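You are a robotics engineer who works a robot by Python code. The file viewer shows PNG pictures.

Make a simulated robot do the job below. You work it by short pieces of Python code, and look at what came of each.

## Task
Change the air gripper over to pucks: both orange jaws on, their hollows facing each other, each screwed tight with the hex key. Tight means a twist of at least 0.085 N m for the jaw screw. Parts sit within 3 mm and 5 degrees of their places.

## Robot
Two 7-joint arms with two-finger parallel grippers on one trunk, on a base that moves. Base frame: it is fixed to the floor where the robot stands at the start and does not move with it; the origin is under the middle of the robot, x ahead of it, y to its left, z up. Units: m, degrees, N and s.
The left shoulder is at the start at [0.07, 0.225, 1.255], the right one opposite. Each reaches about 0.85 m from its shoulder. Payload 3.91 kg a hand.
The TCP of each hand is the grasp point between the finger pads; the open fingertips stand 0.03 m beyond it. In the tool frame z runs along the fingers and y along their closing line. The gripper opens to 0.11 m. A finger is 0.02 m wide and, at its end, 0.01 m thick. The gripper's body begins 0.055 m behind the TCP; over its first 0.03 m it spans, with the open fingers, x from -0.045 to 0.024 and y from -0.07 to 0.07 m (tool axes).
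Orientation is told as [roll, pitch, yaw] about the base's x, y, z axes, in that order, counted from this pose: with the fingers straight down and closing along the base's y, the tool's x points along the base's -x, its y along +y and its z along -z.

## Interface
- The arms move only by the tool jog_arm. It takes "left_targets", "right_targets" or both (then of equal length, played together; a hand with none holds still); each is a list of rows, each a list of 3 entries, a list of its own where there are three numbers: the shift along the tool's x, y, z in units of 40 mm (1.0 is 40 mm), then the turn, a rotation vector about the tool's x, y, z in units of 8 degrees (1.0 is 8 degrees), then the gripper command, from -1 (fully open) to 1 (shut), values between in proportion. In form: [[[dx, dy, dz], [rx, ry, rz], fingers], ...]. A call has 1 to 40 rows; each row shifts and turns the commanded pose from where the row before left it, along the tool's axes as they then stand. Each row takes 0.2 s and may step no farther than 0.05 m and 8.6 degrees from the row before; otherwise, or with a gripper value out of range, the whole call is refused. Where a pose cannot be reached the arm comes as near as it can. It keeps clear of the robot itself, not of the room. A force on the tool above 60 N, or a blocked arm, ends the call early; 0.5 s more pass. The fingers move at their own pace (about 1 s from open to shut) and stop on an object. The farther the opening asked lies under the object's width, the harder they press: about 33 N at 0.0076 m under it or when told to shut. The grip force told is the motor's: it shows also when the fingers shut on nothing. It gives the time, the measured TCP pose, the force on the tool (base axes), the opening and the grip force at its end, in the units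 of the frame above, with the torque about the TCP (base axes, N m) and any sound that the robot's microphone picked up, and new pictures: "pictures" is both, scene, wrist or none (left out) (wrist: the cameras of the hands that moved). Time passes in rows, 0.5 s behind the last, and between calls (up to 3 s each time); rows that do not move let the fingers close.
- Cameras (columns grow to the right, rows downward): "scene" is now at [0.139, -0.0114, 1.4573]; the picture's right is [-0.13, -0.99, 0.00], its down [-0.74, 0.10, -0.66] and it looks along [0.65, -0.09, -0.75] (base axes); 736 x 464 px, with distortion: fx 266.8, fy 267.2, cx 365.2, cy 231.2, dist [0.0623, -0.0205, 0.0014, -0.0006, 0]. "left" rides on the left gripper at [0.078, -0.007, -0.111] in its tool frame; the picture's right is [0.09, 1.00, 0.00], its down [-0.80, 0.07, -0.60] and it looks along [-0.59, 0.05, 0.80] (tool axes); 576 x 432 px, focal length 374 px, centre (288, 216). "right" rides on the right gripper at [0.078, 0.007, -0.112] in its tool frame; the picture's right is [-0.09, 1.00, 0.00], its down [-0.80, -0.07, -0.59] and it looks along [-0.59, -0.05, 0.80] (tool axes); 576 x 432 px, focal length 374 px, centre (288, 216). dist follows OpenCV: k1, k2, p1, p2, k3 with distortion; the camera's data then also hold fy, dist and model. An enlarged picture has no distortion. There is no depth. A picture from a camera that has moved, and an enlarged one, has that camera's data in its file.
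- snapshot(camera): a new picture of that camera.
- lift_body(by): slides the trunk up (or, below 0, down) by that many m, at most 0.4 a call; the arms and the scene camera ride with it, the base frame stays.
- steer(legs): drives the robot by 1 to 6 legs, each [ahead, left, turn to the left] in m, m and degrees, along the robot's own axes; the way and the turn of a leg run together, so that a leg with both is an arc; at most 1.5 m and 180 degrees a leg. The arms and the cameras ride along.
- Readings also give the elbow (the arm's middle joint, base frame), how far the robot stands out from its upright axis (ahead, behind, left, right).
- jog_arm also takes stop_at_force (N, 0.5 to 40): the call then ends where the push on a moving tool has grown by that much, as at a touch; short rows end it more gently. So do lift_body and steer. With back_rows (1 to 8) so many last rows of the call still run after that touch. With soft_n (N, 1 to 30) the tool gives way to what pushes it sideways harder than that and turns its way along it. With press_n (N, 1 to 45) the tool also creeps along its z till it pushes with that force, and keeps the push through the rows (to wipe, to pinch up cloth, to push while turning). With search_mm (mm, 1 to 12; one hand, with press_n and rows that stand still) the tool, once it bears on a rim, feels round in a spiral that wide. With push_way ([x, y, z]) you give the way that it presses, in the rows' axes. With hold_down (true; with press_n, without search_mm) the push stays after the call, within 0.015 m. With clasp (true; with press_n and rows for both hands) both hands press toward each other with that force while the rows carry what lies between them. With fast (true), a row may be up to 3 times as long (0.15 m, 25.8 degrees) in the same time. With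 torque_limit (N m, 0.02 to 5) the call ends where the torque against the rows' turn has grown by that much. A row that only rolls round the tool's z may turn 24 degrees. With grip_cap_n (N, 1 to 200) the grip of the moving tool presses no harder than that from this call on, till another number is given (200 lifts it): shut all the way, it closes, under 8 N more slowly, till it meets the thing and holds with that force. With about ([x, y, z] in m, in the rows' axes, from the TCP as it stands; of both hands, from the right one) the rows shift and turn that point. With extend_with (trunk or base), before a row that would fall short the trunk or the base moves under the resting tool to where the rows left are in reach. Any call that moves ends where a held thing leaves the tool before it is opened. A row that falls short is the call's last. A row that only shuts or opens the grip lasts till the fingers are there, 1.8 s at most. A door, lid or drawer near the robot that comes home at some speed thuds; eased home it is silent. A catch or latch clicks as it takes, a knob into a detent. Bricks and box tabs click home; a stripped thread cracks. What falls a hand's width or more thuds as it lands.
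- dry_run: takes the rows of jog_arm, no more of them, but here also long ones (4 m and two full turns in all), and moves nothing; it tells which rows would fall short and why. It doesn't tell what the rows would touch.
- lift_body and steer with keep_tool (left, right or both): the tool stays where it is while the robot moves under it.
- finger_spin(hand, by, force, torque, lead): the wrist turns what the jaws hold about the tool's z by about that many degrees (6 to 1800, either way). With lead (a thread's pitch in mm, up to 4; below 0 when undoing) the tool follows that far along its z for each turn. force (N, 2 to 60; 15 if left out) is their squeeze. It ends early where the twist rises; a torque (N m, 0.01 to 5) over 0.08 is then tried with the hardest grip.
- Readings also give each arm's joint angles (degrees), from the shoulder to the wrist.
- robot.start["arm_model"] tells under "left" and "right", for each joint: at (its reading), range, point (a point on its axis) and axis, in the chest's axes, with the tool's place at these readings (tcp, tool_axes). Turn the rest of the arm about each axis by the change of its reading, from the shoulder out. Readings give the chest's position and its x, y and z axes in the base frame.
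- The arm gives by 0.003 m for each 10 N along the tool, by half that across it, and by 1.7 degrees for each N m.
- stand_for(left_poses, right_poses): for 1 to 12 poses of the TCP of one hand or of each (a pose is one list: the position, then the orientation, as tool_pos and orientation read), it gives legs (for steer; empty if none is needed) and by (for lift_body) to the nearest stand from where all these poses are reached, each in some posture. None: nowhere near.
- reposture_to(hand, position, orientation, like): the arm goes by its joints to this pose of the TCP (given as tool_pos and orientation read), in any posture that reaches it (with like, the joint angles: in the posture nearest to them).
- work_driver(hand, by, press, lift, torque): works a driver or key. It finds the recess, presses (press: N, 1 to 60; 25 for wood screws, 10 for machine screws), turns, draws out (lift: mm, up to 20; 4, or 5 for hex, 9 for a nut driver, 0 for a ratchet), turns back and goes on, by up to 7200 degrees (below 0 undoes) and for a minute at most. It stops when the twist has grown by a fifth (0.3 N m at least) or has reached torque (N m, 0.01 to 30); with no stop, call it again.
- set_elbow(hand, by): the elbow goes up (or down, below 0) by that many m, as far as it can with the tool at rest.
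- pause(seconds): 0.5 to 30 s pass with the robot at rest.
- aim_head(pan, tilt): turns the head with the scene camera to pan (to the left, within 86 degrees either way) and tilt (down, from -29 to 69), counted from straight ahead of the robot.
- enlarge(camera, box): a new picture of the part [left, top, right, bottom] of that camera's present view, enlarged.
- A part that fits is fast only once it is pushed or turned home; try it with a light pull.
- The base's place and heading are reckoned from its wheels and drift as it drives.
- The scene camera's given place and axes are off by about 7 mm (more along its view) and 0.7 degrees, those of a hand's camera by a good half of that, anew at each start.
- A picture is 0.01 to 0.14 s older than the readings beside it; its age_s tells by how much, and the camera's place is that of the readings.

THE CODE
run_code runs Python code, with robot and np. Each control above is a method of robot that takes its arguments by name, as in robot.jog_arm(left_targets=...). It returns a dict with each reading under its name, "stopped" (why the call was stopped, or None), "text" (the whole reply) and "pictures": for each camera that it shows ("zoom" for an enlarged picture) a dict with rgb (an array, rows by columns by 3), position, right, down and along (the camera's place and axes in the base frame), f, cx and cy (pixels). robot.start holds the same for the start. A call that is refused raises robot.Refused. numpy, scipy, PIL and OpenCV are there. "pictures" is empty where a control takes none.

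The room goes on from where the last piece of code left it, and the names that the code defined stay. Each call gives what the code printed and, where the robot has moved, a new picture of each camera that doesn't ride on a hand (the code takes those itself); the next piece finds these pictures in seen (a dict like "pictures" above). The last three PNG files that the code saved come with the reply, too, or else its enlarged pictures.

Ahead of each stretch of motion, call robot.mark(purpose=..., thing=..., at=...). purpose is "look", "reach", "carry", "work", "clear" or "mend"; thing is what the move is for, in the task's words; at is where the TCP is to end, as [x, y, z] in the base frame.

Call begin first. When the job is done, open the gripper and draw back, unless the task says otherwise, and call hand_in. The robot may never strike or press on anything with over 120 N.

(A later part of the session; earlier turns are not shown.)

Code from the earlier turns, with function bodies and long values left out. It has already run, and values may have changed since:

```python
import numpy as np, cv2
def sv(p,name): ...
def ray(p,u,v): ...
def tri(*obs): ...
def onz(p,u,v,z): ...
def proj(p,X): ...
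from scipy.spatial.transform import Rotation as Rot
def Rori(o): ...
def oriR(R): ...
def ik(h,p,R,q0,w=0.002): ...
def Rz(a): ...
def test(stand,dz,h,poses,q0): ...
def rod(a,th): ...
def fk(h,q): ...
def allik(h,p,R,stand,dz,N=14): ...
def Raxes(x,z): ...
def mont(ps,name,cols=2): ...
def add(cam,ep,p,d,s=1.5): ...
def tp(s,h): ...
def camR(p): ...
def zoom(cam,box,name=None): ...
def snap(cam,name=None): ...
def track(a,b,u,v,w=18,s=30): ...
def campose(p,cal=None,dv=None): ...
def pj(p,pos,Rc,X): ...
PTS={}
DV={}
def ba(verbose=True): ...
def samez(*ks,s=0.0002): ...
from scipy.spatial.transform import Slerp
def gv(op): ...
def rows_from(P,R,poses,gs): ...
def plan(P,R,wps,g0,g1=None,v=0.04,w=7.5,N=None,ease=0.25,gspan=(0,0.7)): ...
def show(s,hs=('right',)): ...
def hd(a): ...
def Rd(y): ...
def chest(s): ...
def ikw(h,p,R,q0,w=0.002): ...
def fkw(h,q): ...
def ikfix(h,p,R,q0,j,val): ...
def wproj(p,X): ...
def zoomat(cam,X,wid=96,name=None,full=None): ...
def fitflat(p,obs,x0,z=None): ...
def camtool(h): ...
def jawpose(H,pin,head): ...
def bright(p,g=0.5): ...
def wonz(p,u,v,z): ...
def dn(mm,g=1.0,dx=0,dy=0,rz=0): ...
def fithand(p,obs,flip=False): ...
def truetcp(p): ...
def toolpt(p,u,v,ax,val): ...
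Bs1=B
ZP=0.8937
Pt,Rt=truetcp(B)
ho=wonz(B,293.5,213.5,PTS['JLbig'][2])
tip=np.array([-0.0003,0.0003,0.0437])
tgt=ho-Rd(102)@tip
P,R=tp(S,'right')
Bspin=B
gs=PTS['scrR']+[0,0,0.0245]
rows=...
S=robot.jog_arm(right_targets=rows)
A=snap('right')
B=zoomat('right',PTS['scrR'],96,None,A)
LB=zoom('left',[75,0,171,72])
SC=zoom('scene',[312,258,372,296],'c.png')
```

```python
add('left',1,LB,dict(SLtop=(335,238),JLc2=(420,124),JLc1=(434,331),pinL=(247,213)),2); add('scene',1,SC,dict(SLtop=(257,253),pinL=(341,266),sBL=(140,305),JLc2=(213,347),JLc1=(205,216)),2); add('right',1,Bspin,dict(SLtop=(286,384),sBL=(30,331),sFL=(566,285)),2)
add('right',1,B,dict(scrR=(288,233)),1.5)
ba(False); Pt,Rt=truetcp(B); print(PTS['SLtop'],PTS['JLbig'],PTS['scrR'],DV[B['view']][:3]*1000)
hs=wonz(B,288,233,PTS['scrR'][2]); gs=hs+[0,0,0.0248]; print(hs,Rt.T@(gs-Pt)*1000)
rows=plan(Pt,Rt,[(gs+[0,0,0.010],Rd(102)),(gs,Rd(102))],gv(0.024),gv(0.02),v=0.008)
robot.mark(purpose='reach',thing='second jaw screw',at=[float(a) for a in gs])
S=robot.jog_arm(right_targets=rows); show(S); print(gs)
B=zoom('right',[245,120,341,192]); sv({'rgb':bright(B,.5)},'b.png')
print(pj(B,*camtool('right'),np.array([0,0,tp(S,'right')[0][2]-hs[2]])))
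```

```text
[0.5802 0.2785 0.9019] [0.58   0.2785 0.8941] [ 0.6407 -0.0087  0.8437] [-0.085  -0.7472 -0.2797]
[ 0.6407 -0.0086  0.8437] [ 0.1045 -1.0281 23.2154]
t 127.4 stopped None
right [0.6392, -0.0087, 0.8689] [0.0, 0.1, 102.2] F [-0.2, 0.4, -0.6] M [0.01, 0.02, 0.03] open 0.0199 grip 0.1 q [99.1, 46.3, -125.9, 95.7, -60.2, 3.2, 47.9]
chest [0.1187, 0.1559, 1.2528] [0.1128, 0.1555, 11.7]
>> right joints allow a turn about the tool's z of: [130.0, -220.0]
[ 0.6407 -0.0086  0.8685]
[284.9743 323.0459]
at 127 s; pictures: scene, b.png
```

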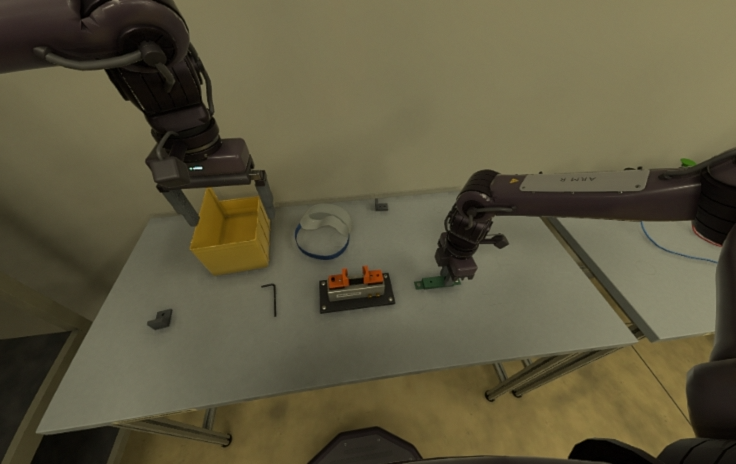

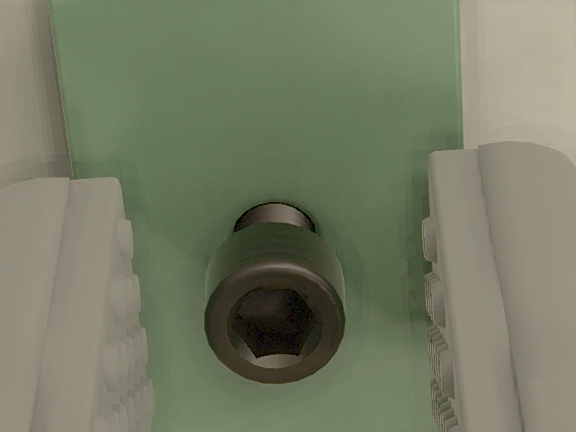

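```python
S=robot.jog_arm(right_targets=[dn(0.5,gv(0.02),dy=-0.7),dn(0,1.0)]); show(S)
P,R=tp(S,'right'); zhead=P[2]-hs[2]
hov=np.r_[PTS['JRbig'][:2],ZP+0.012+0.045]
robot.mark(purpose='carry',thing='second jaw screw',at=[float(a) for a in hov-[0,0,0.019]])
rows=[dn(-2),dn(-6),dn(-10)]+plan(P+[0,0,0.018],R,[(np.array([0.634,0.02,0.925]),Rd(102)),(np.array([0.615,0.11,0.962]),Rd(102)),(hov,Rd(102))],1.0,v=0.028,ease=0.2); print(len(rows),robot.dry_run(right_targets=rows)['text'])
S=robot.jog_arm(right_targets=rows+[dn(0)]); show(S); print(hov,zhead)
B=zoom('right',[233,100,353,190]); LB=zoom('left',[0,0,120,90]); SC=zoom('scene',[345,255,405,293],'c.png')
mont([bright(B,.6),bright(LB,.6)],'m.png'); print(wproj(B,PTS['JRbig']))
```

```text
t 128.3 stopped None
right [0.6405, -0.0091, 0.8706] [0.0, 0.1, 102.3] F [-0.5, 0.0, -0.7] M [0.02, -0.02, 0.02] open 0.0088 grip 32.7 q [99.0, 46.2, -125.9, 95.4, -60.2, 3.4, 47.7]
chest [0.1187, 0.1559, 1.2528] [0.1128, 0.1555, 11.7]
>> right joints allow a turn about the tool's z of: [130.0, -220.0]
13 every row is in reach
t 131.8 stopped None
right [0.6038, 0.1729, 0.9486] [0.1, 0.1, 101.6] F [0.8, 0.6, -0.3] M [0.0, 0.03, -0.02] open 0.0088 grip 32.1 q [102.5, 22.7, -113.5, 95.3, -70.4, 9.6, 71.9]
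chest [0.1192, 0.1568, 1.2516] [0.1128, 0.1555, 11.7]
>> right joints allow a turn about the tool's z of: [100.0, -260.0]
[0.6024 0.1725 0.9507] 0.026893520093556167
m.png tile 576 432
[297.0009 204.0851]
at 132 s; pictures: scene, c.png, m.png
```

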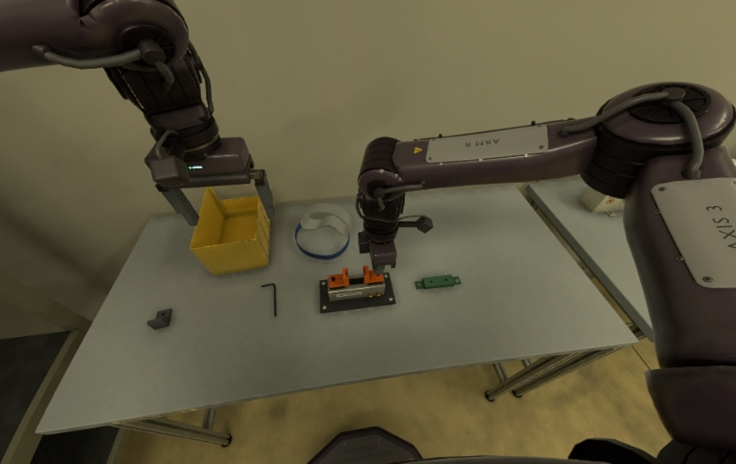

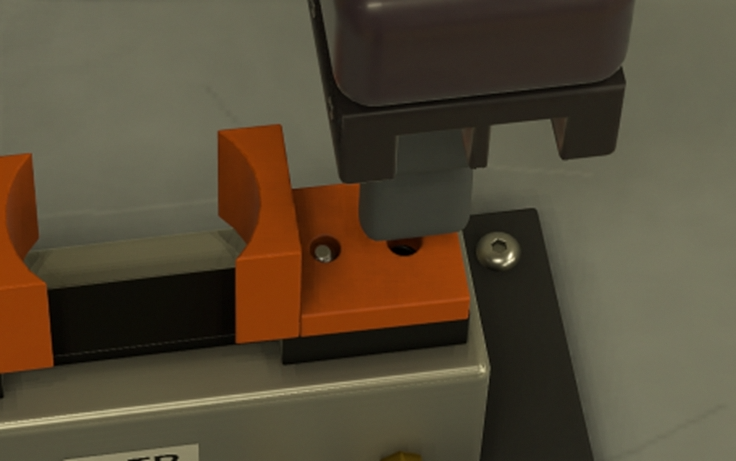

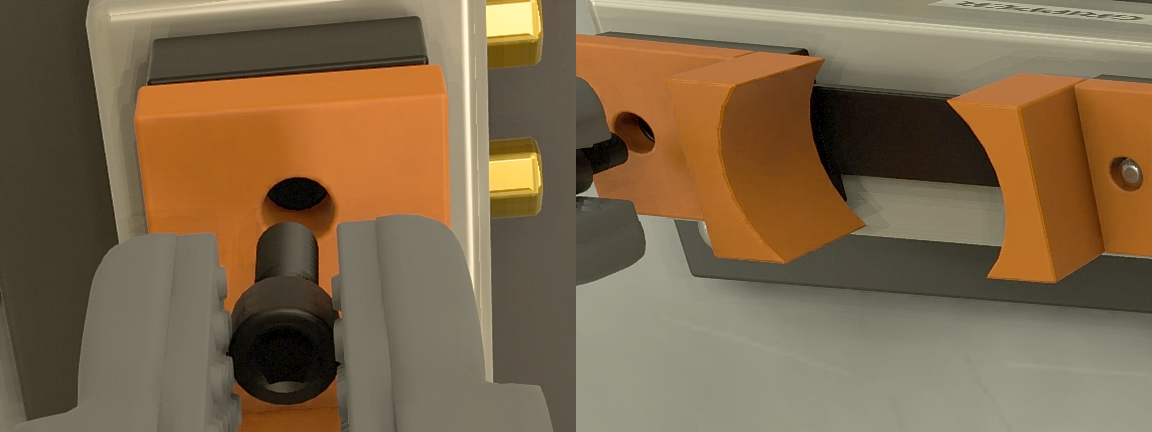

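```python
add('right',1,B,dict(JRbig=(297,209),JRc2=(137,118),JRc1=(446,94)),1.5)
ba(False); Pt,Rt=truetcp(B); print(PTS['JRbig'],PTS['holeR'],DV[B['view']][:3]*1000)
ho=wonz(B,297,209,PTS['JRbig'][2]); print(ho,'in tool',Rt.T@(ho-Pt)*1000)
print('head',toolpt(B,284,357,2,0.0253)*1000,'tip',(toolpt(B,287,221,2,0.0453)-[0.0024,0,0])*1000)
tip=np.array([-0.0002,0.0004,0.0453])
tgt=ho-Rd(102)@tip
robot.mark(purpose='carry',thing='second jaw screw',at=[float(a) for a in tgt-[0,0,0.008]])
rows=plan(Pt,Rt,[(tgt+[0,0,0.005],Rd(102)),(tgt+[0,0,0.002],Rd(102))],1.0,v=0.003,ease=0.05)
S=robot.jog_arm(right_targets=rows+[dn(1.5)]*9,stop_at_force=3); show(S); print(tgt)
B=zoom('right',[233,100,353,190]); LB=zoom('left',[0,0,120,90]); SC=zoom('scene',[345,255,405,293],'c.png')
mont([bright(B,.6),bright(LB,.6)],'m.png')
```

```text
[0.6024 0.1726 0.8939] [0.6024 0.1729 0.887 ] [ 0.0267 -0.3858 -0.1055]
[0.6024 0.1725 0.8939] in tool [-0.4051  1.3051 54.5501]
head [-0.3007 -0.1585 25.3   ] tip [ 0.4288  0.4995 45.3   ]
t 134.8 stopped stopped in row 12 (right hand): the force on the tool changed by as much as was asked; the commanded pose now lies on the row's line, as far along as the tool got
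right [0.6031, 0.1723, 0.9308] [0.3, 0.1, 102.2] F [0.0, 1.5, -0.8] M [-0.04, -0.01, -0.05] open 0.0088 grip 33.1 q [100.5, 22.3, -114.2, 94.5, -69.1, 8.0, 71.2]
chest [0.1193, 0.1569, 1.2516] [0.1128, 0.1555, 11.7]
>> right joints allow a turn about the tool's z of: [100.0, -260.0]
>> stopped in row 12 (right hand): the force on the tool changed by as much as was asked; the commanded pose now lies on the row's line, as far along as the tool got
[0.6028 0.1724 0.9392]
m.png tile 576 432
at 135 s; pictures: scene, c.png, m.png
```

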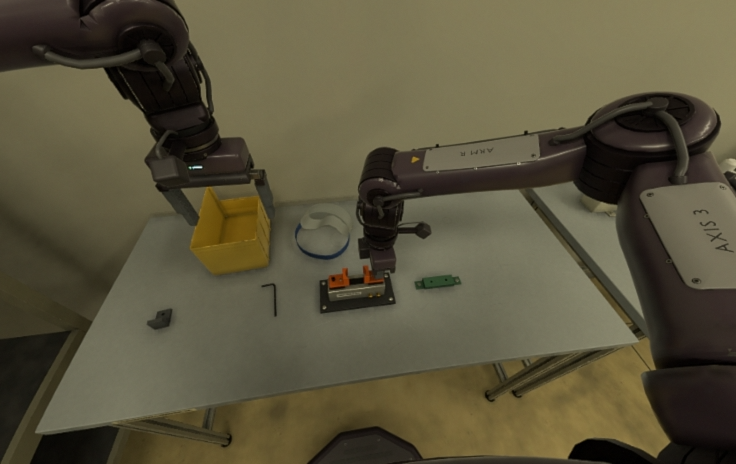

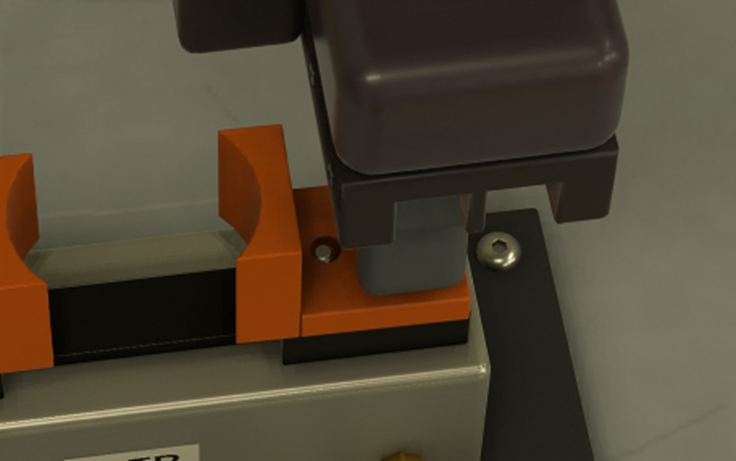

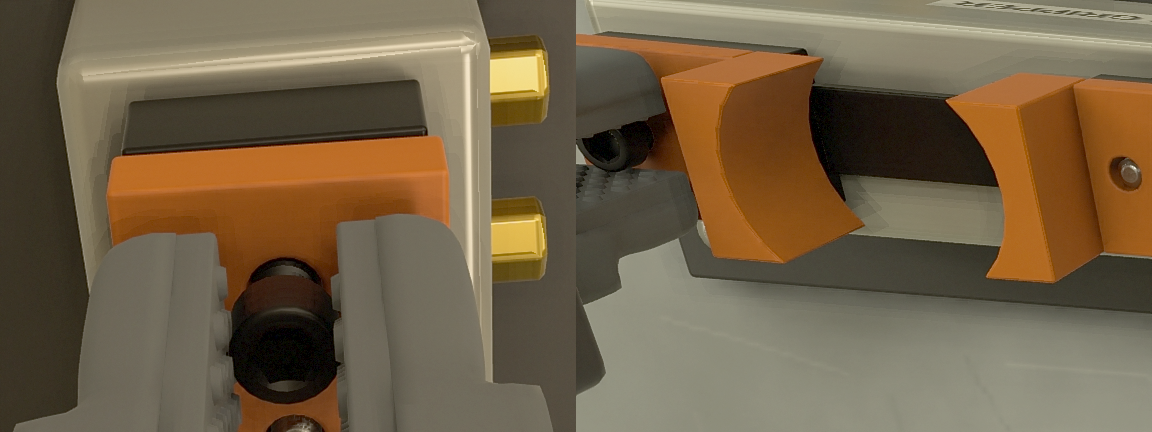

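```python
P,R=tp(S,'right')
robot.mark(purpose='work',thing='second jaw screw',at=[float(a) for a in P-[0,0,0.003]])
S=robot.finger_spin(hand='right',by=1080,force=15,torque=0.05,lead=1.0); show(S,('right','left'))
Bspin2=zoom('right',[233,100,353,190]); LB=zoom('left',[0,0,120,90]); SC=zoom('scene',[345,255,405,293],'c.png')
LK2=zoom('left',[245,0,375,98]); SK2=zoom('scene',[240,278,305,322])
mont([bright(Bspin2,.6),bright(LB,.6),bright(LK2,.5),bright(SK2,.5)],'m.png')
```

```text
t 197.8 stopped None
right [0.6023, 0.1723, 0.9275] [0.0, 0.2, 101.3] F [0.6, 0.0, 0.4] M [-0.03, 0.03, -0.01] open 0.0164 grip 0.1 q [85.6, 25.5, -94.7, 91.1, -83.5, -4.4, 66.0]
left [0.5496, 0.4192, 1.1592] [0.0, 0.1, 11.8] F [0.5, 0.1, -0.2] M [-0.01, 0.0, 0.0] open 0.11 grip 0.1 q [134.2, 32.9, -117.4, 99.3, -83.7, 35.2, 149.4]
chest [0.1192, 0.1566, 1.2516] [0.1128, 0.1555, 11.7]
>> fingers rolled: 1080.0
>> strokes: 7
m.png tile 736 461
at 198 s; pictures: scene, c.png, m.png
```

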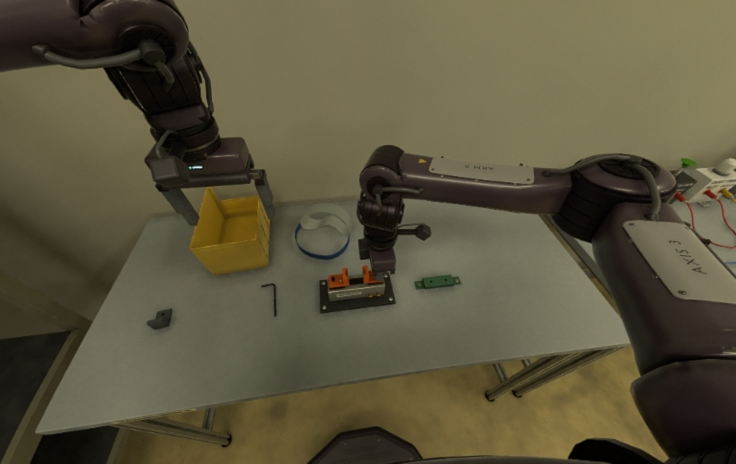

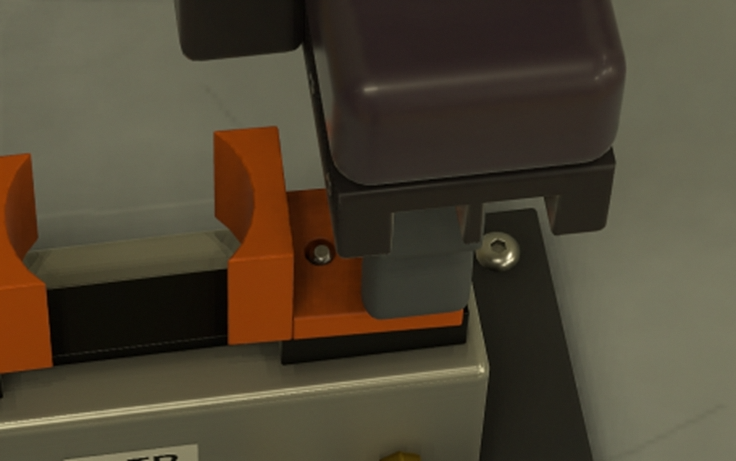

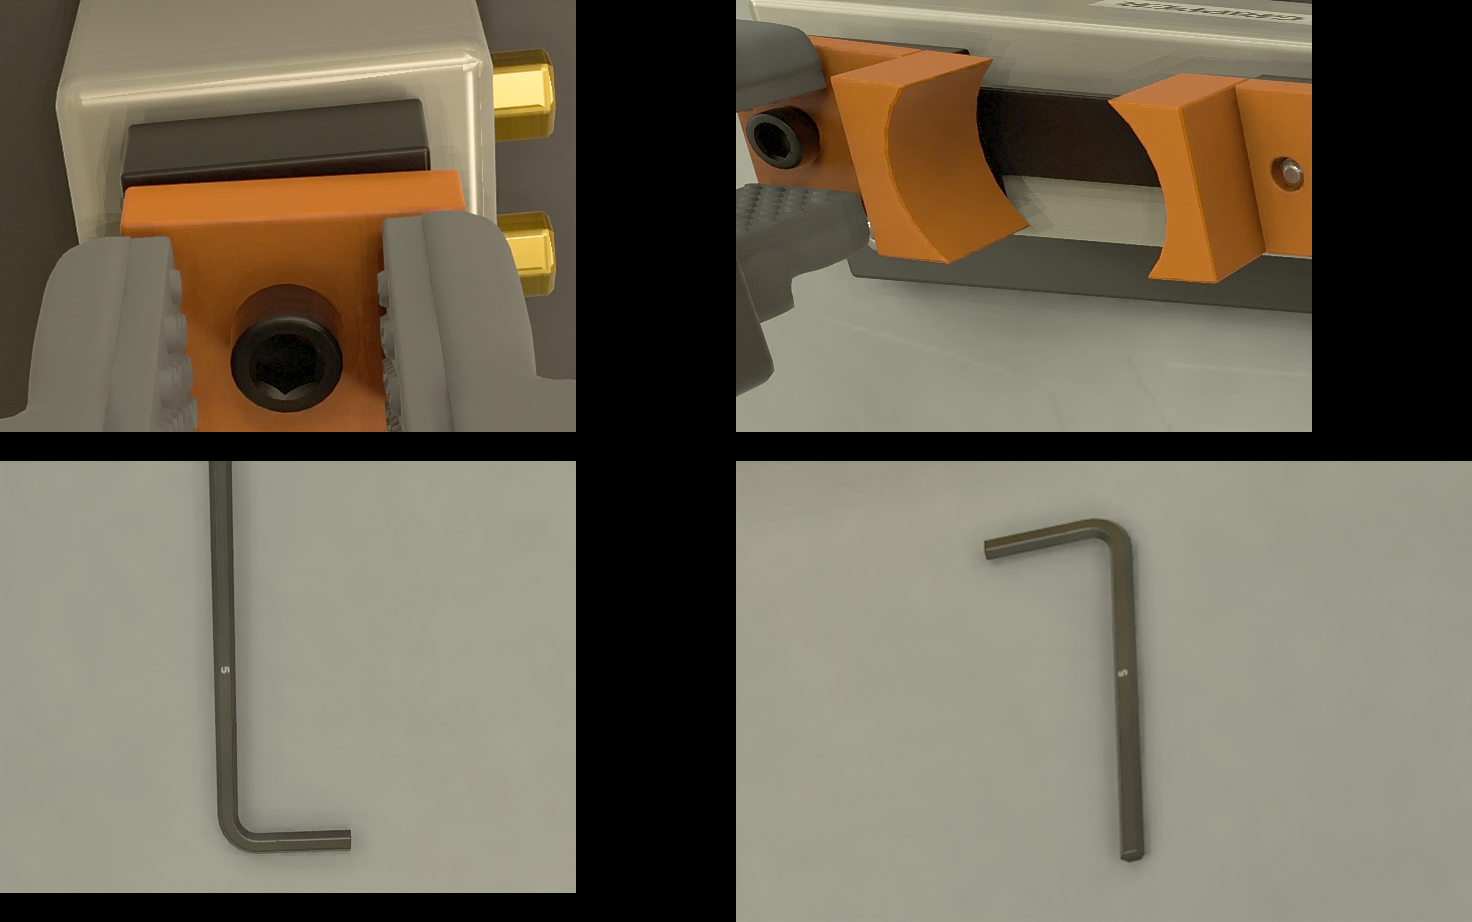

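```python
add('left',1,LK2,dict(k5=(225,209),kshort=(350,379)),1.5); add('scene',1,SK2,dict(k5=(386,212),kshort=(249,89),ktip=(396,394)),2.5)
add('left',1,LB,dict(pinL=(555,173),SRtop=(38,140)),2); add('right',1,Bspin2,dict(SRtop=(286.5,362)),2)
ba(False); ZT=PTS['j2bot'][2]; print('ZT',ZT,PTS['j1bot'],PTS['k5'],PTS['SRtop'])
zk=ZT+0.0025
ka=wonz(LK2,220.5,2,zk); kb=wonz(LK2,228,345,zk); ks=wonz(LK2,350,379,zk); ks2=wonz(LK2,270,382,zk); kt=wonz(SK2,396,394,zk); kb2=wonz(SK2,386,90,zk)
print(ka,kb,ks,ks2,kt,kb2)
aK=np.degrees(np.arctan2(*(kb-ka)[1::-1])); print(aK,np.degrees(np.arctan2(*(kb2-kt)[1::-1])),np.degrees(np.arctan2(*(ks-ks2)[1::-1])))
u=hd(aK); ktip=ka+u*((kt-ka)@u); kcor=ka+u*((ks-ka)@u); print('tip',ktip,'corner',kcor,np.linalg.norm(kcor-ktip),np.linalg.norm(ks-kcor))
gk=ktip+0.017*u; gk[2]=ZT+0.0308
psi=-45; Hc=np.array([0.485,0.295,0.99]); RLh=Raxes([0,0,-1],hd(psi))
PLh=Hc-RLh@np.array([0,0,0.0283]); PRh=Hc+[0,0,-0.017+0.072]
for h,p,Rr_,q in (('left',gk,Rd(aK),S['left_joint angles']),('left',PLh,RLh,[35,76,-76,124,16,20,57]),('left',PLh-0.055*hd(psi),RLh,[35,76,-76,124,16,20,57]),('right',PRh,Rd(psi+90),[110,1,-118,84,-64,23,140]),('right',PRh+[0,0,0.06],Rd(psi+90),[110,1,-118,84,-64,23,140])):
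    q,e,ea,el=ikw(h,p,Rr_,q); print(h,p,np.round(q),round(e*1000,1),round(ea,1),fkw(h,q)[2])
PL,RL=tp(S,'left')
r1=plan(PL,RL,[(gk+[0,0,0.05],Rd(aK)),(gk,Rd(aK))],-1,gv(0.03))
Rmid=Slerp([0,1],Rot.from_matrix(np.array([Rd(aK),RLh])))
r2=plan(gk,Rd(aK),[(gk+[0,0,0.03],Rd(aK)),(gk+[-0.01,-0.02,0.11],Rmid(0.35).as_matrix()),(PLh,RLh)],1.0)
print(len(r1),len(r2),robot.dry_run(left_targets=r1+r2)['text'])
```

```text
ZT 0.8195235066456854 [ 0.7432 -0.1385  0.8195] [0.5586 0.432  0.8246] [0.6022 0.173  0.9022]
[0.5154 0.4176 0.822 ] [0.5912 0.443  0.822 ] [0.5904 0.4774 0.822 ] [0.5973 0.4569 0.822 ] [0.5145 0.4171 0.822 ] [0.5931 0.4431 0.822 ]
18.567341674890095 18.297465640823837 108.55730287371489
tip [0.5144 0.4173 0.822 ] corner [0.6009 0.4463 0.822 ] 0.09118819290774138 0.03280687253060328
left [0.5305 0.4227 0.8503] [  85.   38. -109.   95.  -68.   -6.  153.] 0.0 0.0 [0.3423 0.6082 1.2234]
left [0.465 0.315 0.99 ] [ 13.  74. -70. 127.  23.  17.  43.] 0.0 0.0 [0.1084 0.6734 1.1541]
left [0.4261 0.3539 0.99  ] [  8.  84. -71. 129.  31.  25.  45.] 0.0 0.0 [0.0896 0.6833 1.2024]
right [0.485 0.295 1.045] [ 120.    1. -110.  101.  -66.   26.  156.] 0.0 0.0 [0.4835 0.0152 1.3976]
right [0.485 0.295 1.105] [ 129.    2. -108.  100.  -66.   36.  156.] 0.0 0.0 [0.4585 0.006  1.4374]
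11 20 every row is in reach
at 198 s; pictures: scene
```

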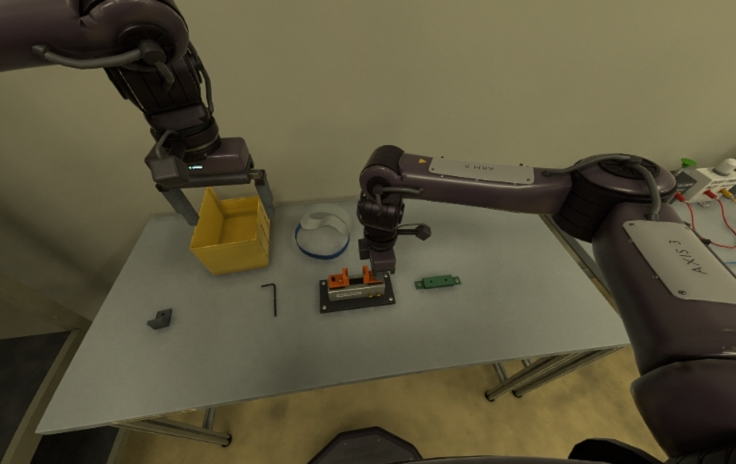

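```python
P,R=tp(S,'right')
rl=plan(PL,RL,[(gk+[0.004,0,0.12],Rd(aK-1)),(gk+[0,0,0.04],Rd(aK))],-1,gv(0.03),v=0.036)
rr=plan(P,R,[(P+[0,0,0.05],R)],gv(0.0164),gv(0.03),N=len(rl),gspan=(0.5,1))
robot.mark(purpose='reach',thing='hex key',at=[float(a) for a in gk])
S=robot.jog_arm(left_targets=rl,right_targets=rr); show(S,('left','right')); print(gk)
A=snap('left','a.png'); B=zoom('left',[190,60,430,240]); RA=snap('right'); RB=zoomat('right',PTS['JRbig']+[0,0.012,0.005],150,None,RA); SC=zoom('scene',[318,250,405,305],'c.png')
mont([bright(B,.5),bright(RB,.6)],'m.png'); print(wproj(B,ktip),wproj(B,kcor),wproj(B,ks),wproj(B,PTS['k5']))
```

```text
t 200.9 stopped None
left [0.531, 0.4214, 0.8913] [0.1, 0.0, 18.5] F [0.5, 0.2, 1.0] M [0.02, -0.01, -0.05] open 0.0303 grip 0.0 q [99.4, 37.1, -120.6, 102.2, -64.1, 1.9, 160.2]
right [0.6027, 0.1721, 0.977] [0.2, 0.2, 101.3] F [-0.1, -0.4, -0.6] M [-0.03, 0.03, -0.02] open 0.0303 grip 0.1 q [103.0, 24.0, -108.5, 96.0, -75.9, 10.3, 71.9]
chest [0.1193, 0.1569, 1.2521] [0.1128, 0.1555, 11.7]
>> left joints allow a turn about the tool's z of: [340.0, -10.0]
>> right joints allow a turn about the tool's z of: [100.0, -260.0]
[0.5305 0.4227 0.8503]
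m.png tile 576 432
[249.2296 107.1288] [218.5136 439.9842] [339.6012 446.9586] [231.1636 303.5372]
at 201 s; pictures: scene, a.png, c.png, m.png
```

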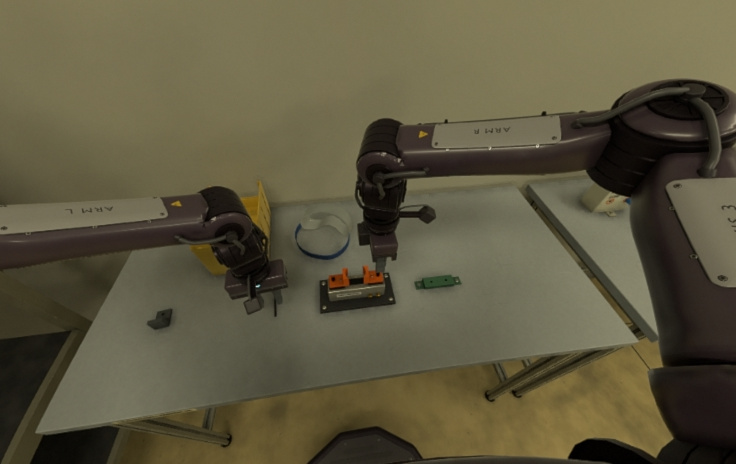

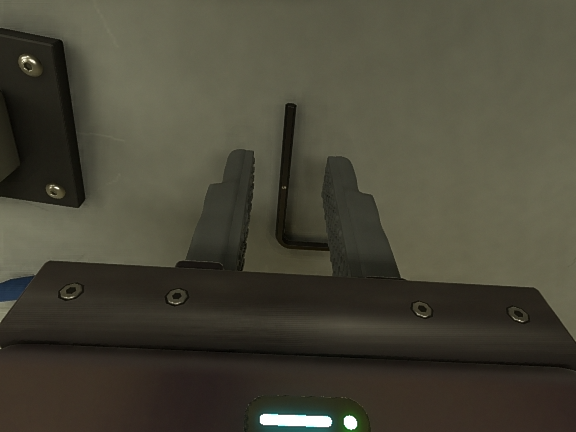

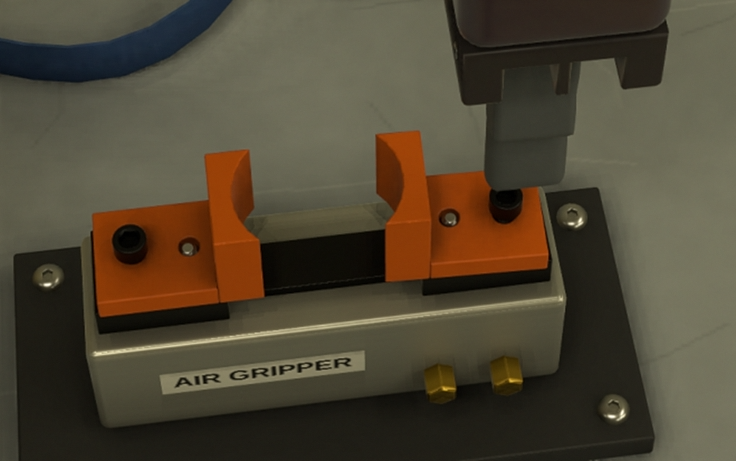

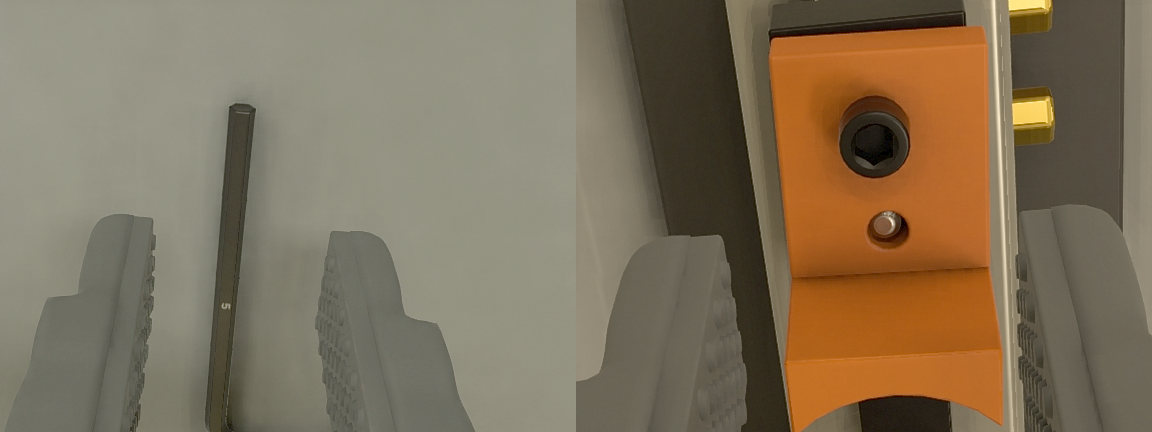

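```python
add('left',1,B,dict(k5=(226,306),ktip=(242,108)),1.5); add('left',1,A,dict(sFL=(29.5,64),sBL=(55.5,190.5)),0.7)
add('right',1,RB,dict(SRtop=(298.5,143),pinR=(311,225)),1.5); add('scene',1,SC,dict(SLtop=(129,240),sBL=(48,275),sBR=(572,215),sFR=(613,406),pinL=(187,248),pinR=(450,217)),1.5)
ba(False); Pt,Rt=truetcp(B); ZT=PTS['j2bot'][2]; zk=ZT+0.0025
ktip=wonz(B,242,108,zk); kb=wonz(B,217,410,zk); aK=np.degrees(np.arctan2(*(kb-ktip)[1::-1])); print(ZT,ktip,aK,DV[B['view']][:3]*1000,PTS['SLtop'],PTS['SRtop'])
aK=18.5
gk=ktip+0.017*hd(aK); gk[2]=ZT+0.030
rows=plan(Pt,Rt,[(gk+[0,0,0.018],Rd(aK)),(gk+[0,0,0.005],Rd(aK))],gv(0.03),gv(0.018),v=0.010)
robot.mark(purpose='reach',thing='hex key',at=[float(a) for a in gk])
S=robot.jog_arm(left_targets=rows); show(S,('left',))
g=gv(0.018)
S=robot.jog_arm(left_targets=[dn(1.2,g)]*6+[dn(-0.3,g)],stop_at_force=2.5,back_rows=1); show(S,('left',)); print(gk)
B=zoom('left',[190,90,430,270]); sv({'rgb':bright(B,.5)},'b.png')
```

```text
0.8199846045500568 [0.5149 0.4163 0.8225] 18.79693120648795 [-0.0882  0.4127 -0.1145] [0.5802 0.2782 0.9022] [0.6024 0.1724 0.9024]
t 202.6 stopped None
left [0.5298, 0.422, 0.8548] [0.1, 0.2, 18.4] F [-0.6, 0.4, -0.4] M [-0.01, -0.01, -0.01] open 0.0226 grip 0.1 q [93.8, 36.7, -119.2, 99.0, -62.8, -1.1, 157.9]
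chest [0.1194, 0.1578, 1.2461] [0.1128, 0.1555, 11.7]
>> left joints allow a turn about the tool's z of: [340.0, -20.0]
t 204.7 stopped None
left [0.5295, 0.4224, 0.8504] [0.1, 0.2, 18.4] F [-1.4, -0.3, -0.2] M [0.0, 0.02, -0.02] open 0.0185 grip 0.0 q [95.3, 37.0, -119.1, 100.0, -63.7, -0.3, 158.6]
chest [0.1196, 0.1578, 1.2296] [0.1128, 0.1555, 11.7]
>> left joints allow a turn about the tool's z of: [340.0, -20.0]
>> a touch in row 6; it went on from row 7
[0.5311 0.4217 0.85  ]
at 205 s; pictures: scene, b.png
```

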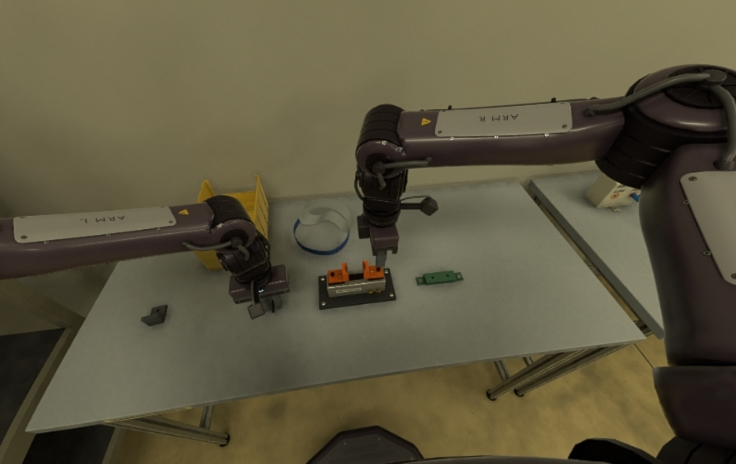

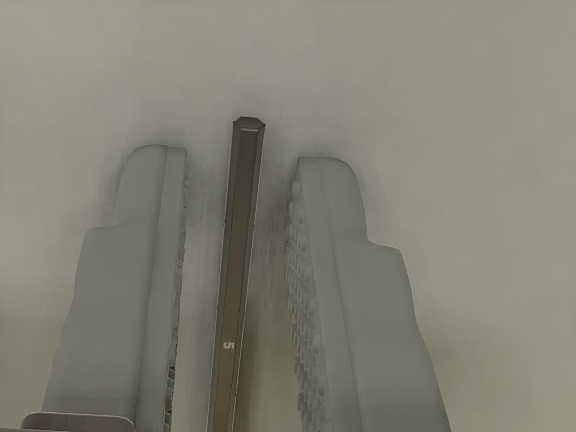

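```python
Bk0=B; Ppick,Rpick=tp(S,'left')
S=robot.jog_arm(left_targets=[dn(0,1.0)]); show(S,('left',))
A=snap('left'); Bk1=zoom('left',[190,90,430,270]); SK=zoom('scene',[235,270,305,318],'c.png'); mont([A,bright(Bk1,.5)],'m.png')
```

```text
t 205.5 stopped None
left [0.5312, 0.4232, 0.8494] [0.1, 0.2, 18.4] F [-0.3, 0.2, -0.4] M [0.01, -0.01, 0.03] open 0.0045 grip 33.1 q [95.3, 37.0, -119.1, 99.8, -63.7, -0.1, 158.4]
chest [0.1195, 0.1578, 1.2296] [0.1128, 0.1555, 11.7]
>> left joints allow a turn about the tool's z of: [340.0, -20.0]
m.png tile 576 432
at 206 s; pictures: scene, c.png, m.png
```

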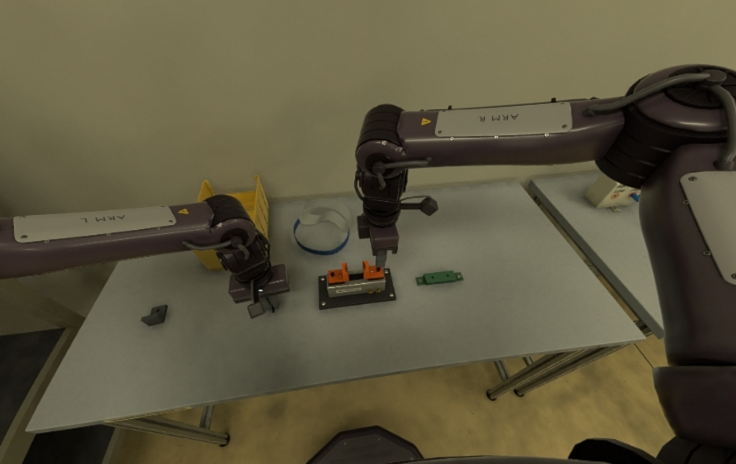

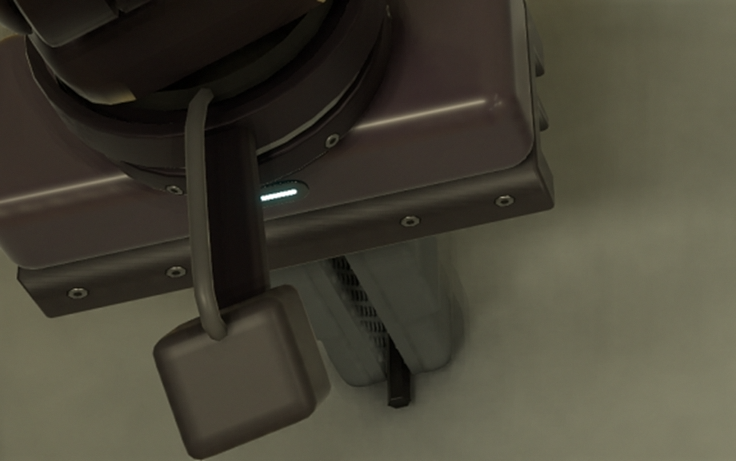

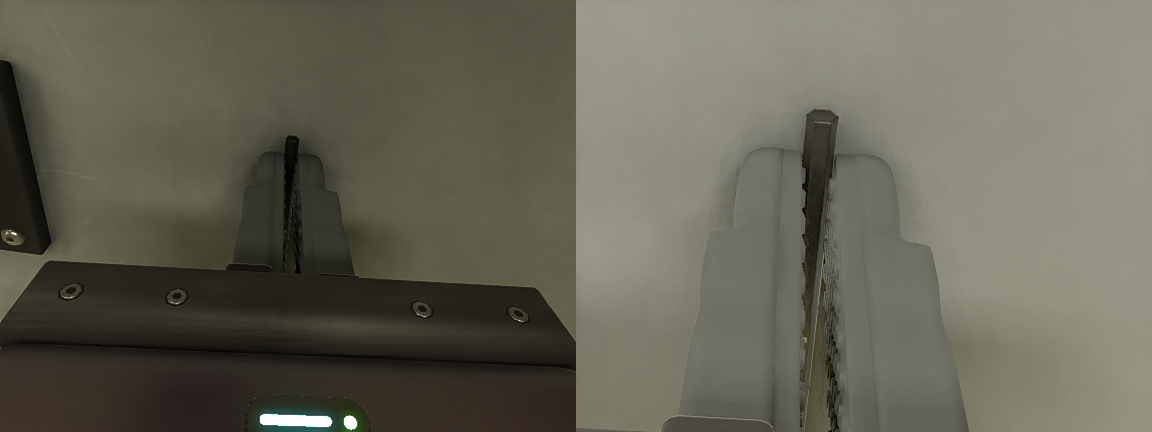

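```python
PL,RL=tp(S,'left'); P,R=tp(S,'right')
print('tip in left',toolpt(Bk1,246,116,2,0.0277)*1000,toolpt(Bk0,249,123,2,0.0277)*1000)
psi=-45; Hc=np.array([0.485,0.295,0.99]); RLh=Raxes([0,0,-1],hd(psi)); PLh=Hc-RLh@np.array([0,0,0.0277])
Rmid=Slerp([0,1],Rot.from_matrix(np.array([RL,RLh])))
rl=plan(PL,RL,[(PL+[0,0,0.03],RL),(PL+[-0.015,-0.025,0.105],Rmid(0.35).as_matrix()),(PLh,RLh)],1.0,v=0.03,w=7)
preR=Hc+[0,0,0.14]; RRh=Rd(psi+90)
rr=plan(P,R,[(np.array([0.58,0.195,1.07]),Rd(88)),(np.array([0.53,0.25,1.125]),Rd(66)),(preR,RRh)],gv(0.03),gv(0.034),N=len(rl))
def poses(P,R,rows):
    out=[]
    for r_ in rows:
        P=P+R@(np.array(r_[0])*0.04); R=R@Rot.from_rotvec(np.array(r_[1])*8,degrees=True).as_matrix(); out.append((P,R))
    return out
def boxpts(x,y,z,n=5): return np.array([[a,b,c] for a in np.linspace(*x,n) for b in np.linspace(*y,n) for c in np.linspace(*z,n)])
HAND=np.vstack([boxpts((-.01,.01),(-.03,.03),(-.055,.03)),boxpts((-.045,.024),(-.07,.07),(-.085,-.055)),boxpts((-.06,.05),(-.06,.06),(-.2,-.085)),boxpts((.06,.115),(-.025,.025),(-.15,-.095))])
KEY=np.array([[xx,0,.0277] for xx in np.linspace(.018,-.076,10)]+[[-.074,yy,.0277] for yy in np.linspace(0,.033,4)])
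from scipy.spatial.distance import cdist
for (a,Ra),(b,Rb) in list(zip(poses(PL,RL,rl),poses(P,R,rr)))[::2]:
    hl=a+HAND@Ra.T; kk=a+KEY@Ra.T; hr=b+HAND@Rb.T
    print(np.round(a,3),round(cdist(hl,hr).min(),3),round(cdist(kk,hr).min(),3),round(hl[:,2].min(),3),round(kk[:,2].min(),3))
print(len(rl),len(rr),robot.dry_run(left_targets=rl,right_targets=rr)['text'])
```

```text
tip in left [17.7157 -0.0937 27.7   ] [16.4684  0.5346 27.7   ]
[0.531 0.423 0.854] 0.133 0.276 0.824 0.826
[0.531 0.423 0.876] 0.128 0.27 0.846 0.848
[0.53  0.421 0.904] 0.133 0.262 0.871 0.875
[0.524 0.411 0.934] 0.13 0.241 0.898 0.903
[0.517 0.399 0.953] 0.117 0.207 0.917 0.921
[0.509 0.387 0.965] 0.104 0.171 0.93 0.933
[0.501 0.373 0.975] 0.087 0.131 0.933 0.945
[0.491 0.356 0.982] 0.083 0.09 0.912 0.955
[0.48  0.338 0.988] 0.086 0.055 0.894 0.964
[0.471 0.324 0.99 ] 0.085 0.038 0.882 0.97
[0.466 0.316 0.99 ] 0.084 0.034 0.876 0.972
22 22 every row is in reach
at 206 s; pictures: scene
```

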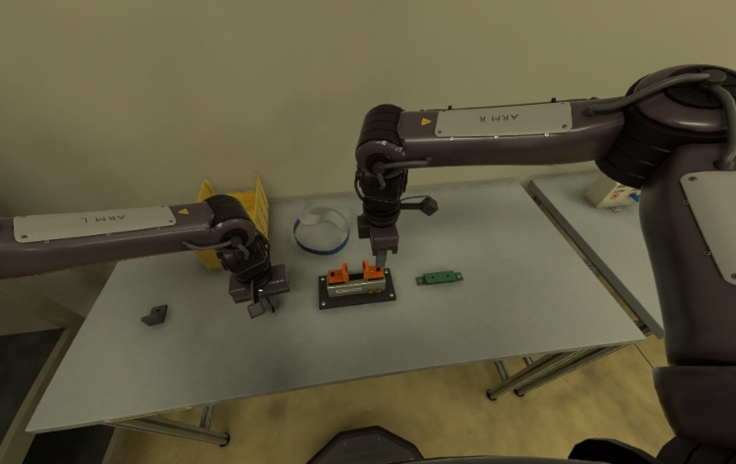

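```python
robot.mark(purpose='carry',thing='hex key',at=[float(a) for a in PLh])
S=robot.jog_arm(left_targets=rl+[dn(0,1.0)],right_targets=rr+[dn(0,gv(0.034))]); show(S,('left','right')); print(PLh,preR)
LA=snap('left'); RA=snap('right'); mont([LA,RA],'m.png'); SC=zoomat('scene',Hc+[0,0,0.04],130,'c.png')
```

```text
t 210.7 stopped None
left [0.4632, 0.315, 0.9909] [167.2, -89.7, 148.0] F [-0.1, 0.1, -0.7] M [0.0, 0.01, -0.01] open 0.0045 grip 33.1 q [63.4, 74.9, -123.7, 131.1, 37.4, 13.0, 48.0]
right [0.4836, 0.295, 1.1279] [0.1, -0.1, 44.9] F [0.5, 0.2, 0.3] M [-0.02, -0.01, 0.0] open 0.0334 grip 0.1 q [132.9, 3.6, -104.1, 98.2, -71.8, 40.5, 152.8]
chest [0.118, 0.1574, 1.2285] [0.1128, 0.1555, 11.7]
>> left joints allow a turn about the tool's z of: [220.0, -120.0]
>> right joints allow a turn about the tool's z of: [20.0, -300.0]
[0.4654 0.3146 0.99  ] [0.485 0.295 1.13 ]
m.png tile 576 432
at 211 s; pictures: scene, m.png, c.png
```

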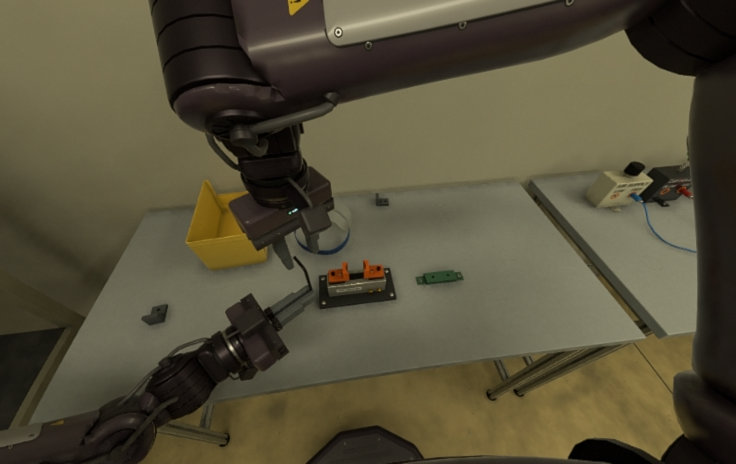

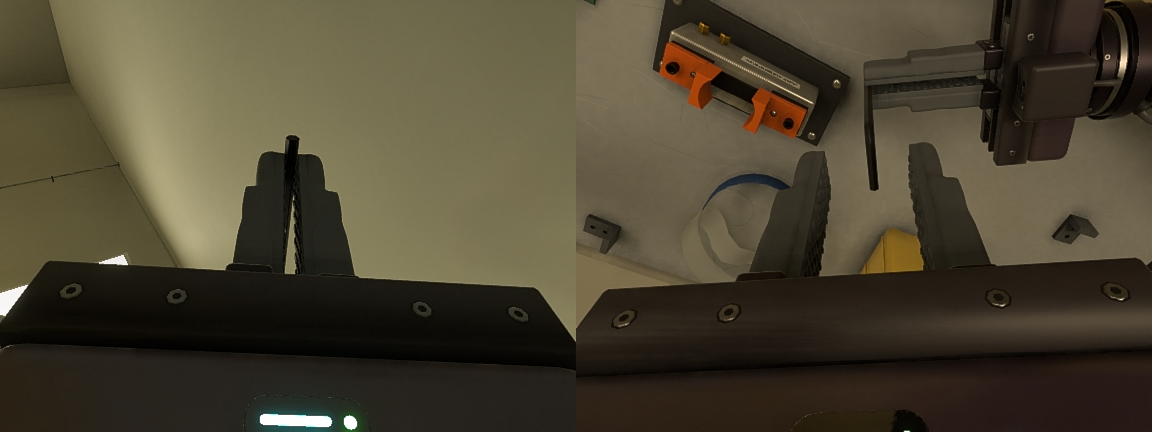

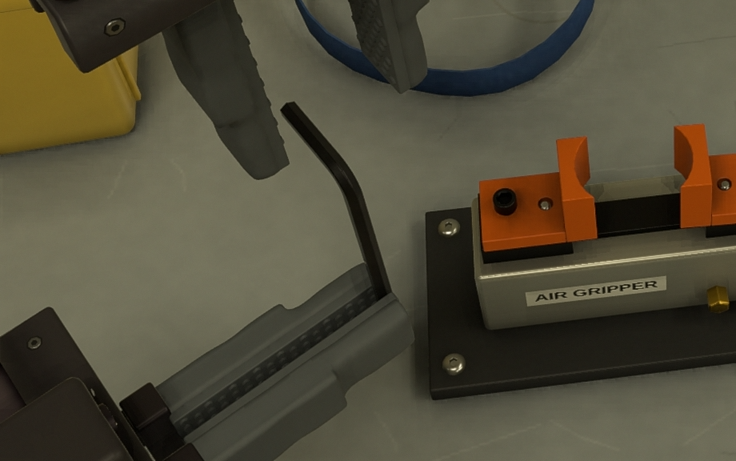

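```python
PL,RL=tp(S,'left'); P,R=tp(S,'right')
def keyline(tip=(0.0177,0,0.0277),L=0.0912,s=0.0328):
    t0=np.array(tip); return np.array([t0,t0+[-0.03,0,0],t0+[-L+0.008,0,0],t0+[-L,0.008,0],t0+[-L,s,0]])
KW=PL+keyline()@RL.T
def overlay(p,Xs,g=0.6):
    im=bright(p,g).copy()
    for X in Xs:
        u,v=wproj(p,X); cv2.circle(im,(int(round(u)),int(round(v))),2,(255,0,0),-1); print(np.round([u,v],1),end=' ')
    print(); return im
RB=zoom('right',[210,65,390,200]); SC=zoomat('scene',Hc+[0.005,0.005,0.04],85)
mont([overlay(RB,KW),overlay(SC,np.vstack([KW,PTS['sBL'],PTS['sFL']]))],'m.png')
print((KW-P)@R*1000)
```

```text
[262.2  46.1] [264.1  91.8] [268.6 201.1] [273.6 268.8] [285.4 400.5] 
[425.2 393.8] [404.1 326.3] [361.3 189.7] [331.6 140.2] [264.   60.4] [513.9 241.2] [521.5 446.7] 
m.png tile 736 461
[[  0.4365   0.5073 154.5589]
 [  0.4197   0.7126 124.5596]
 [  0.39     1.0768  71.3609]
 [ -7.6143   1.1735  63.3658]
 [-32.414    1.3034  63.3806]]
at 211 s; pictures: m.png
```

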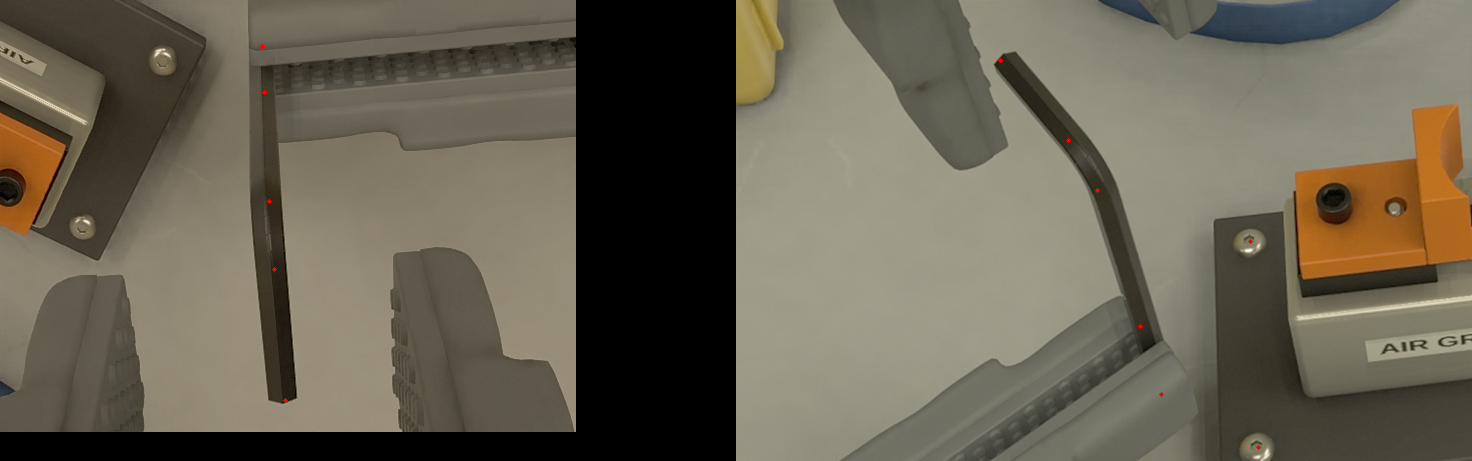

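```python
tg=P+R@np.array([0.0004,0.0004,0.0825])
robot.mark(purpose='reach',thing='hex key',at=[float(a) for a in tg])
rr=plan(P,R,[(tg,R)],gv(0.034),gv(0.018),v=0.016,gspan=(0.2,0.8))
S=robot.jog_arm(right_targets=rr); show(S,('left','right')); print(tg)
PL,RL=tp(S,'left'); P,R=tp(S,'right'); KW=PL+keyline()@RL.T; print((KW-P)@R*1000)
RB=zoom('right',[173,90,413,270]); LB=zoom('left',[200,110,400,260])
mont([overlay(RB,KW),bright(LB,.6)],'m.png')
```

```text
t 213.1 stopped None
left [0.4632, 0.3149, 0.9908] [169.2, -89.8, 146.0] F [-0.6, -0.1, -0.1] M [0.04, 0.0, -0.02] open 0.0045 grip 32.9 q [63.4, 74.8, -123.8, 131.0, 37.5, 13.0, 47.9]
right [0.4832, 0.2946, 1.0463] [0.0, -0.1, 44.9] F [-0.4, 0.0, -0.5] M [0.04, 0.01, 0.01] open 0.0178 grip 0.0 q [123.9, 2.3, -108.3, 101.8, -66.3, 29.4, 157.2]
chest [0.1174, 0.1589, 1.2304] [0.1128, 0.1555, 11.7]
>> right joints allow a turn about the tool's z of: [20.0, -230.0]
[0.483  0.2952 1.0454]
[[ -0.1917   0.7366  73.1054]
 [ -0.2239   0.8394  43.1056]
 [ -0.281    1.0216 -10.0941]
 [ -8.2895   1.0909 -18.0853]
 [-33.0891   1.2208 -18.0583]]
[288.8  90.2] [290.7 154.3] [295.8 328. ] [301.4 408.6] [313.6 525.4] 
m.png tile 576 432
at 213 s; pictures: scene, m.png
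```

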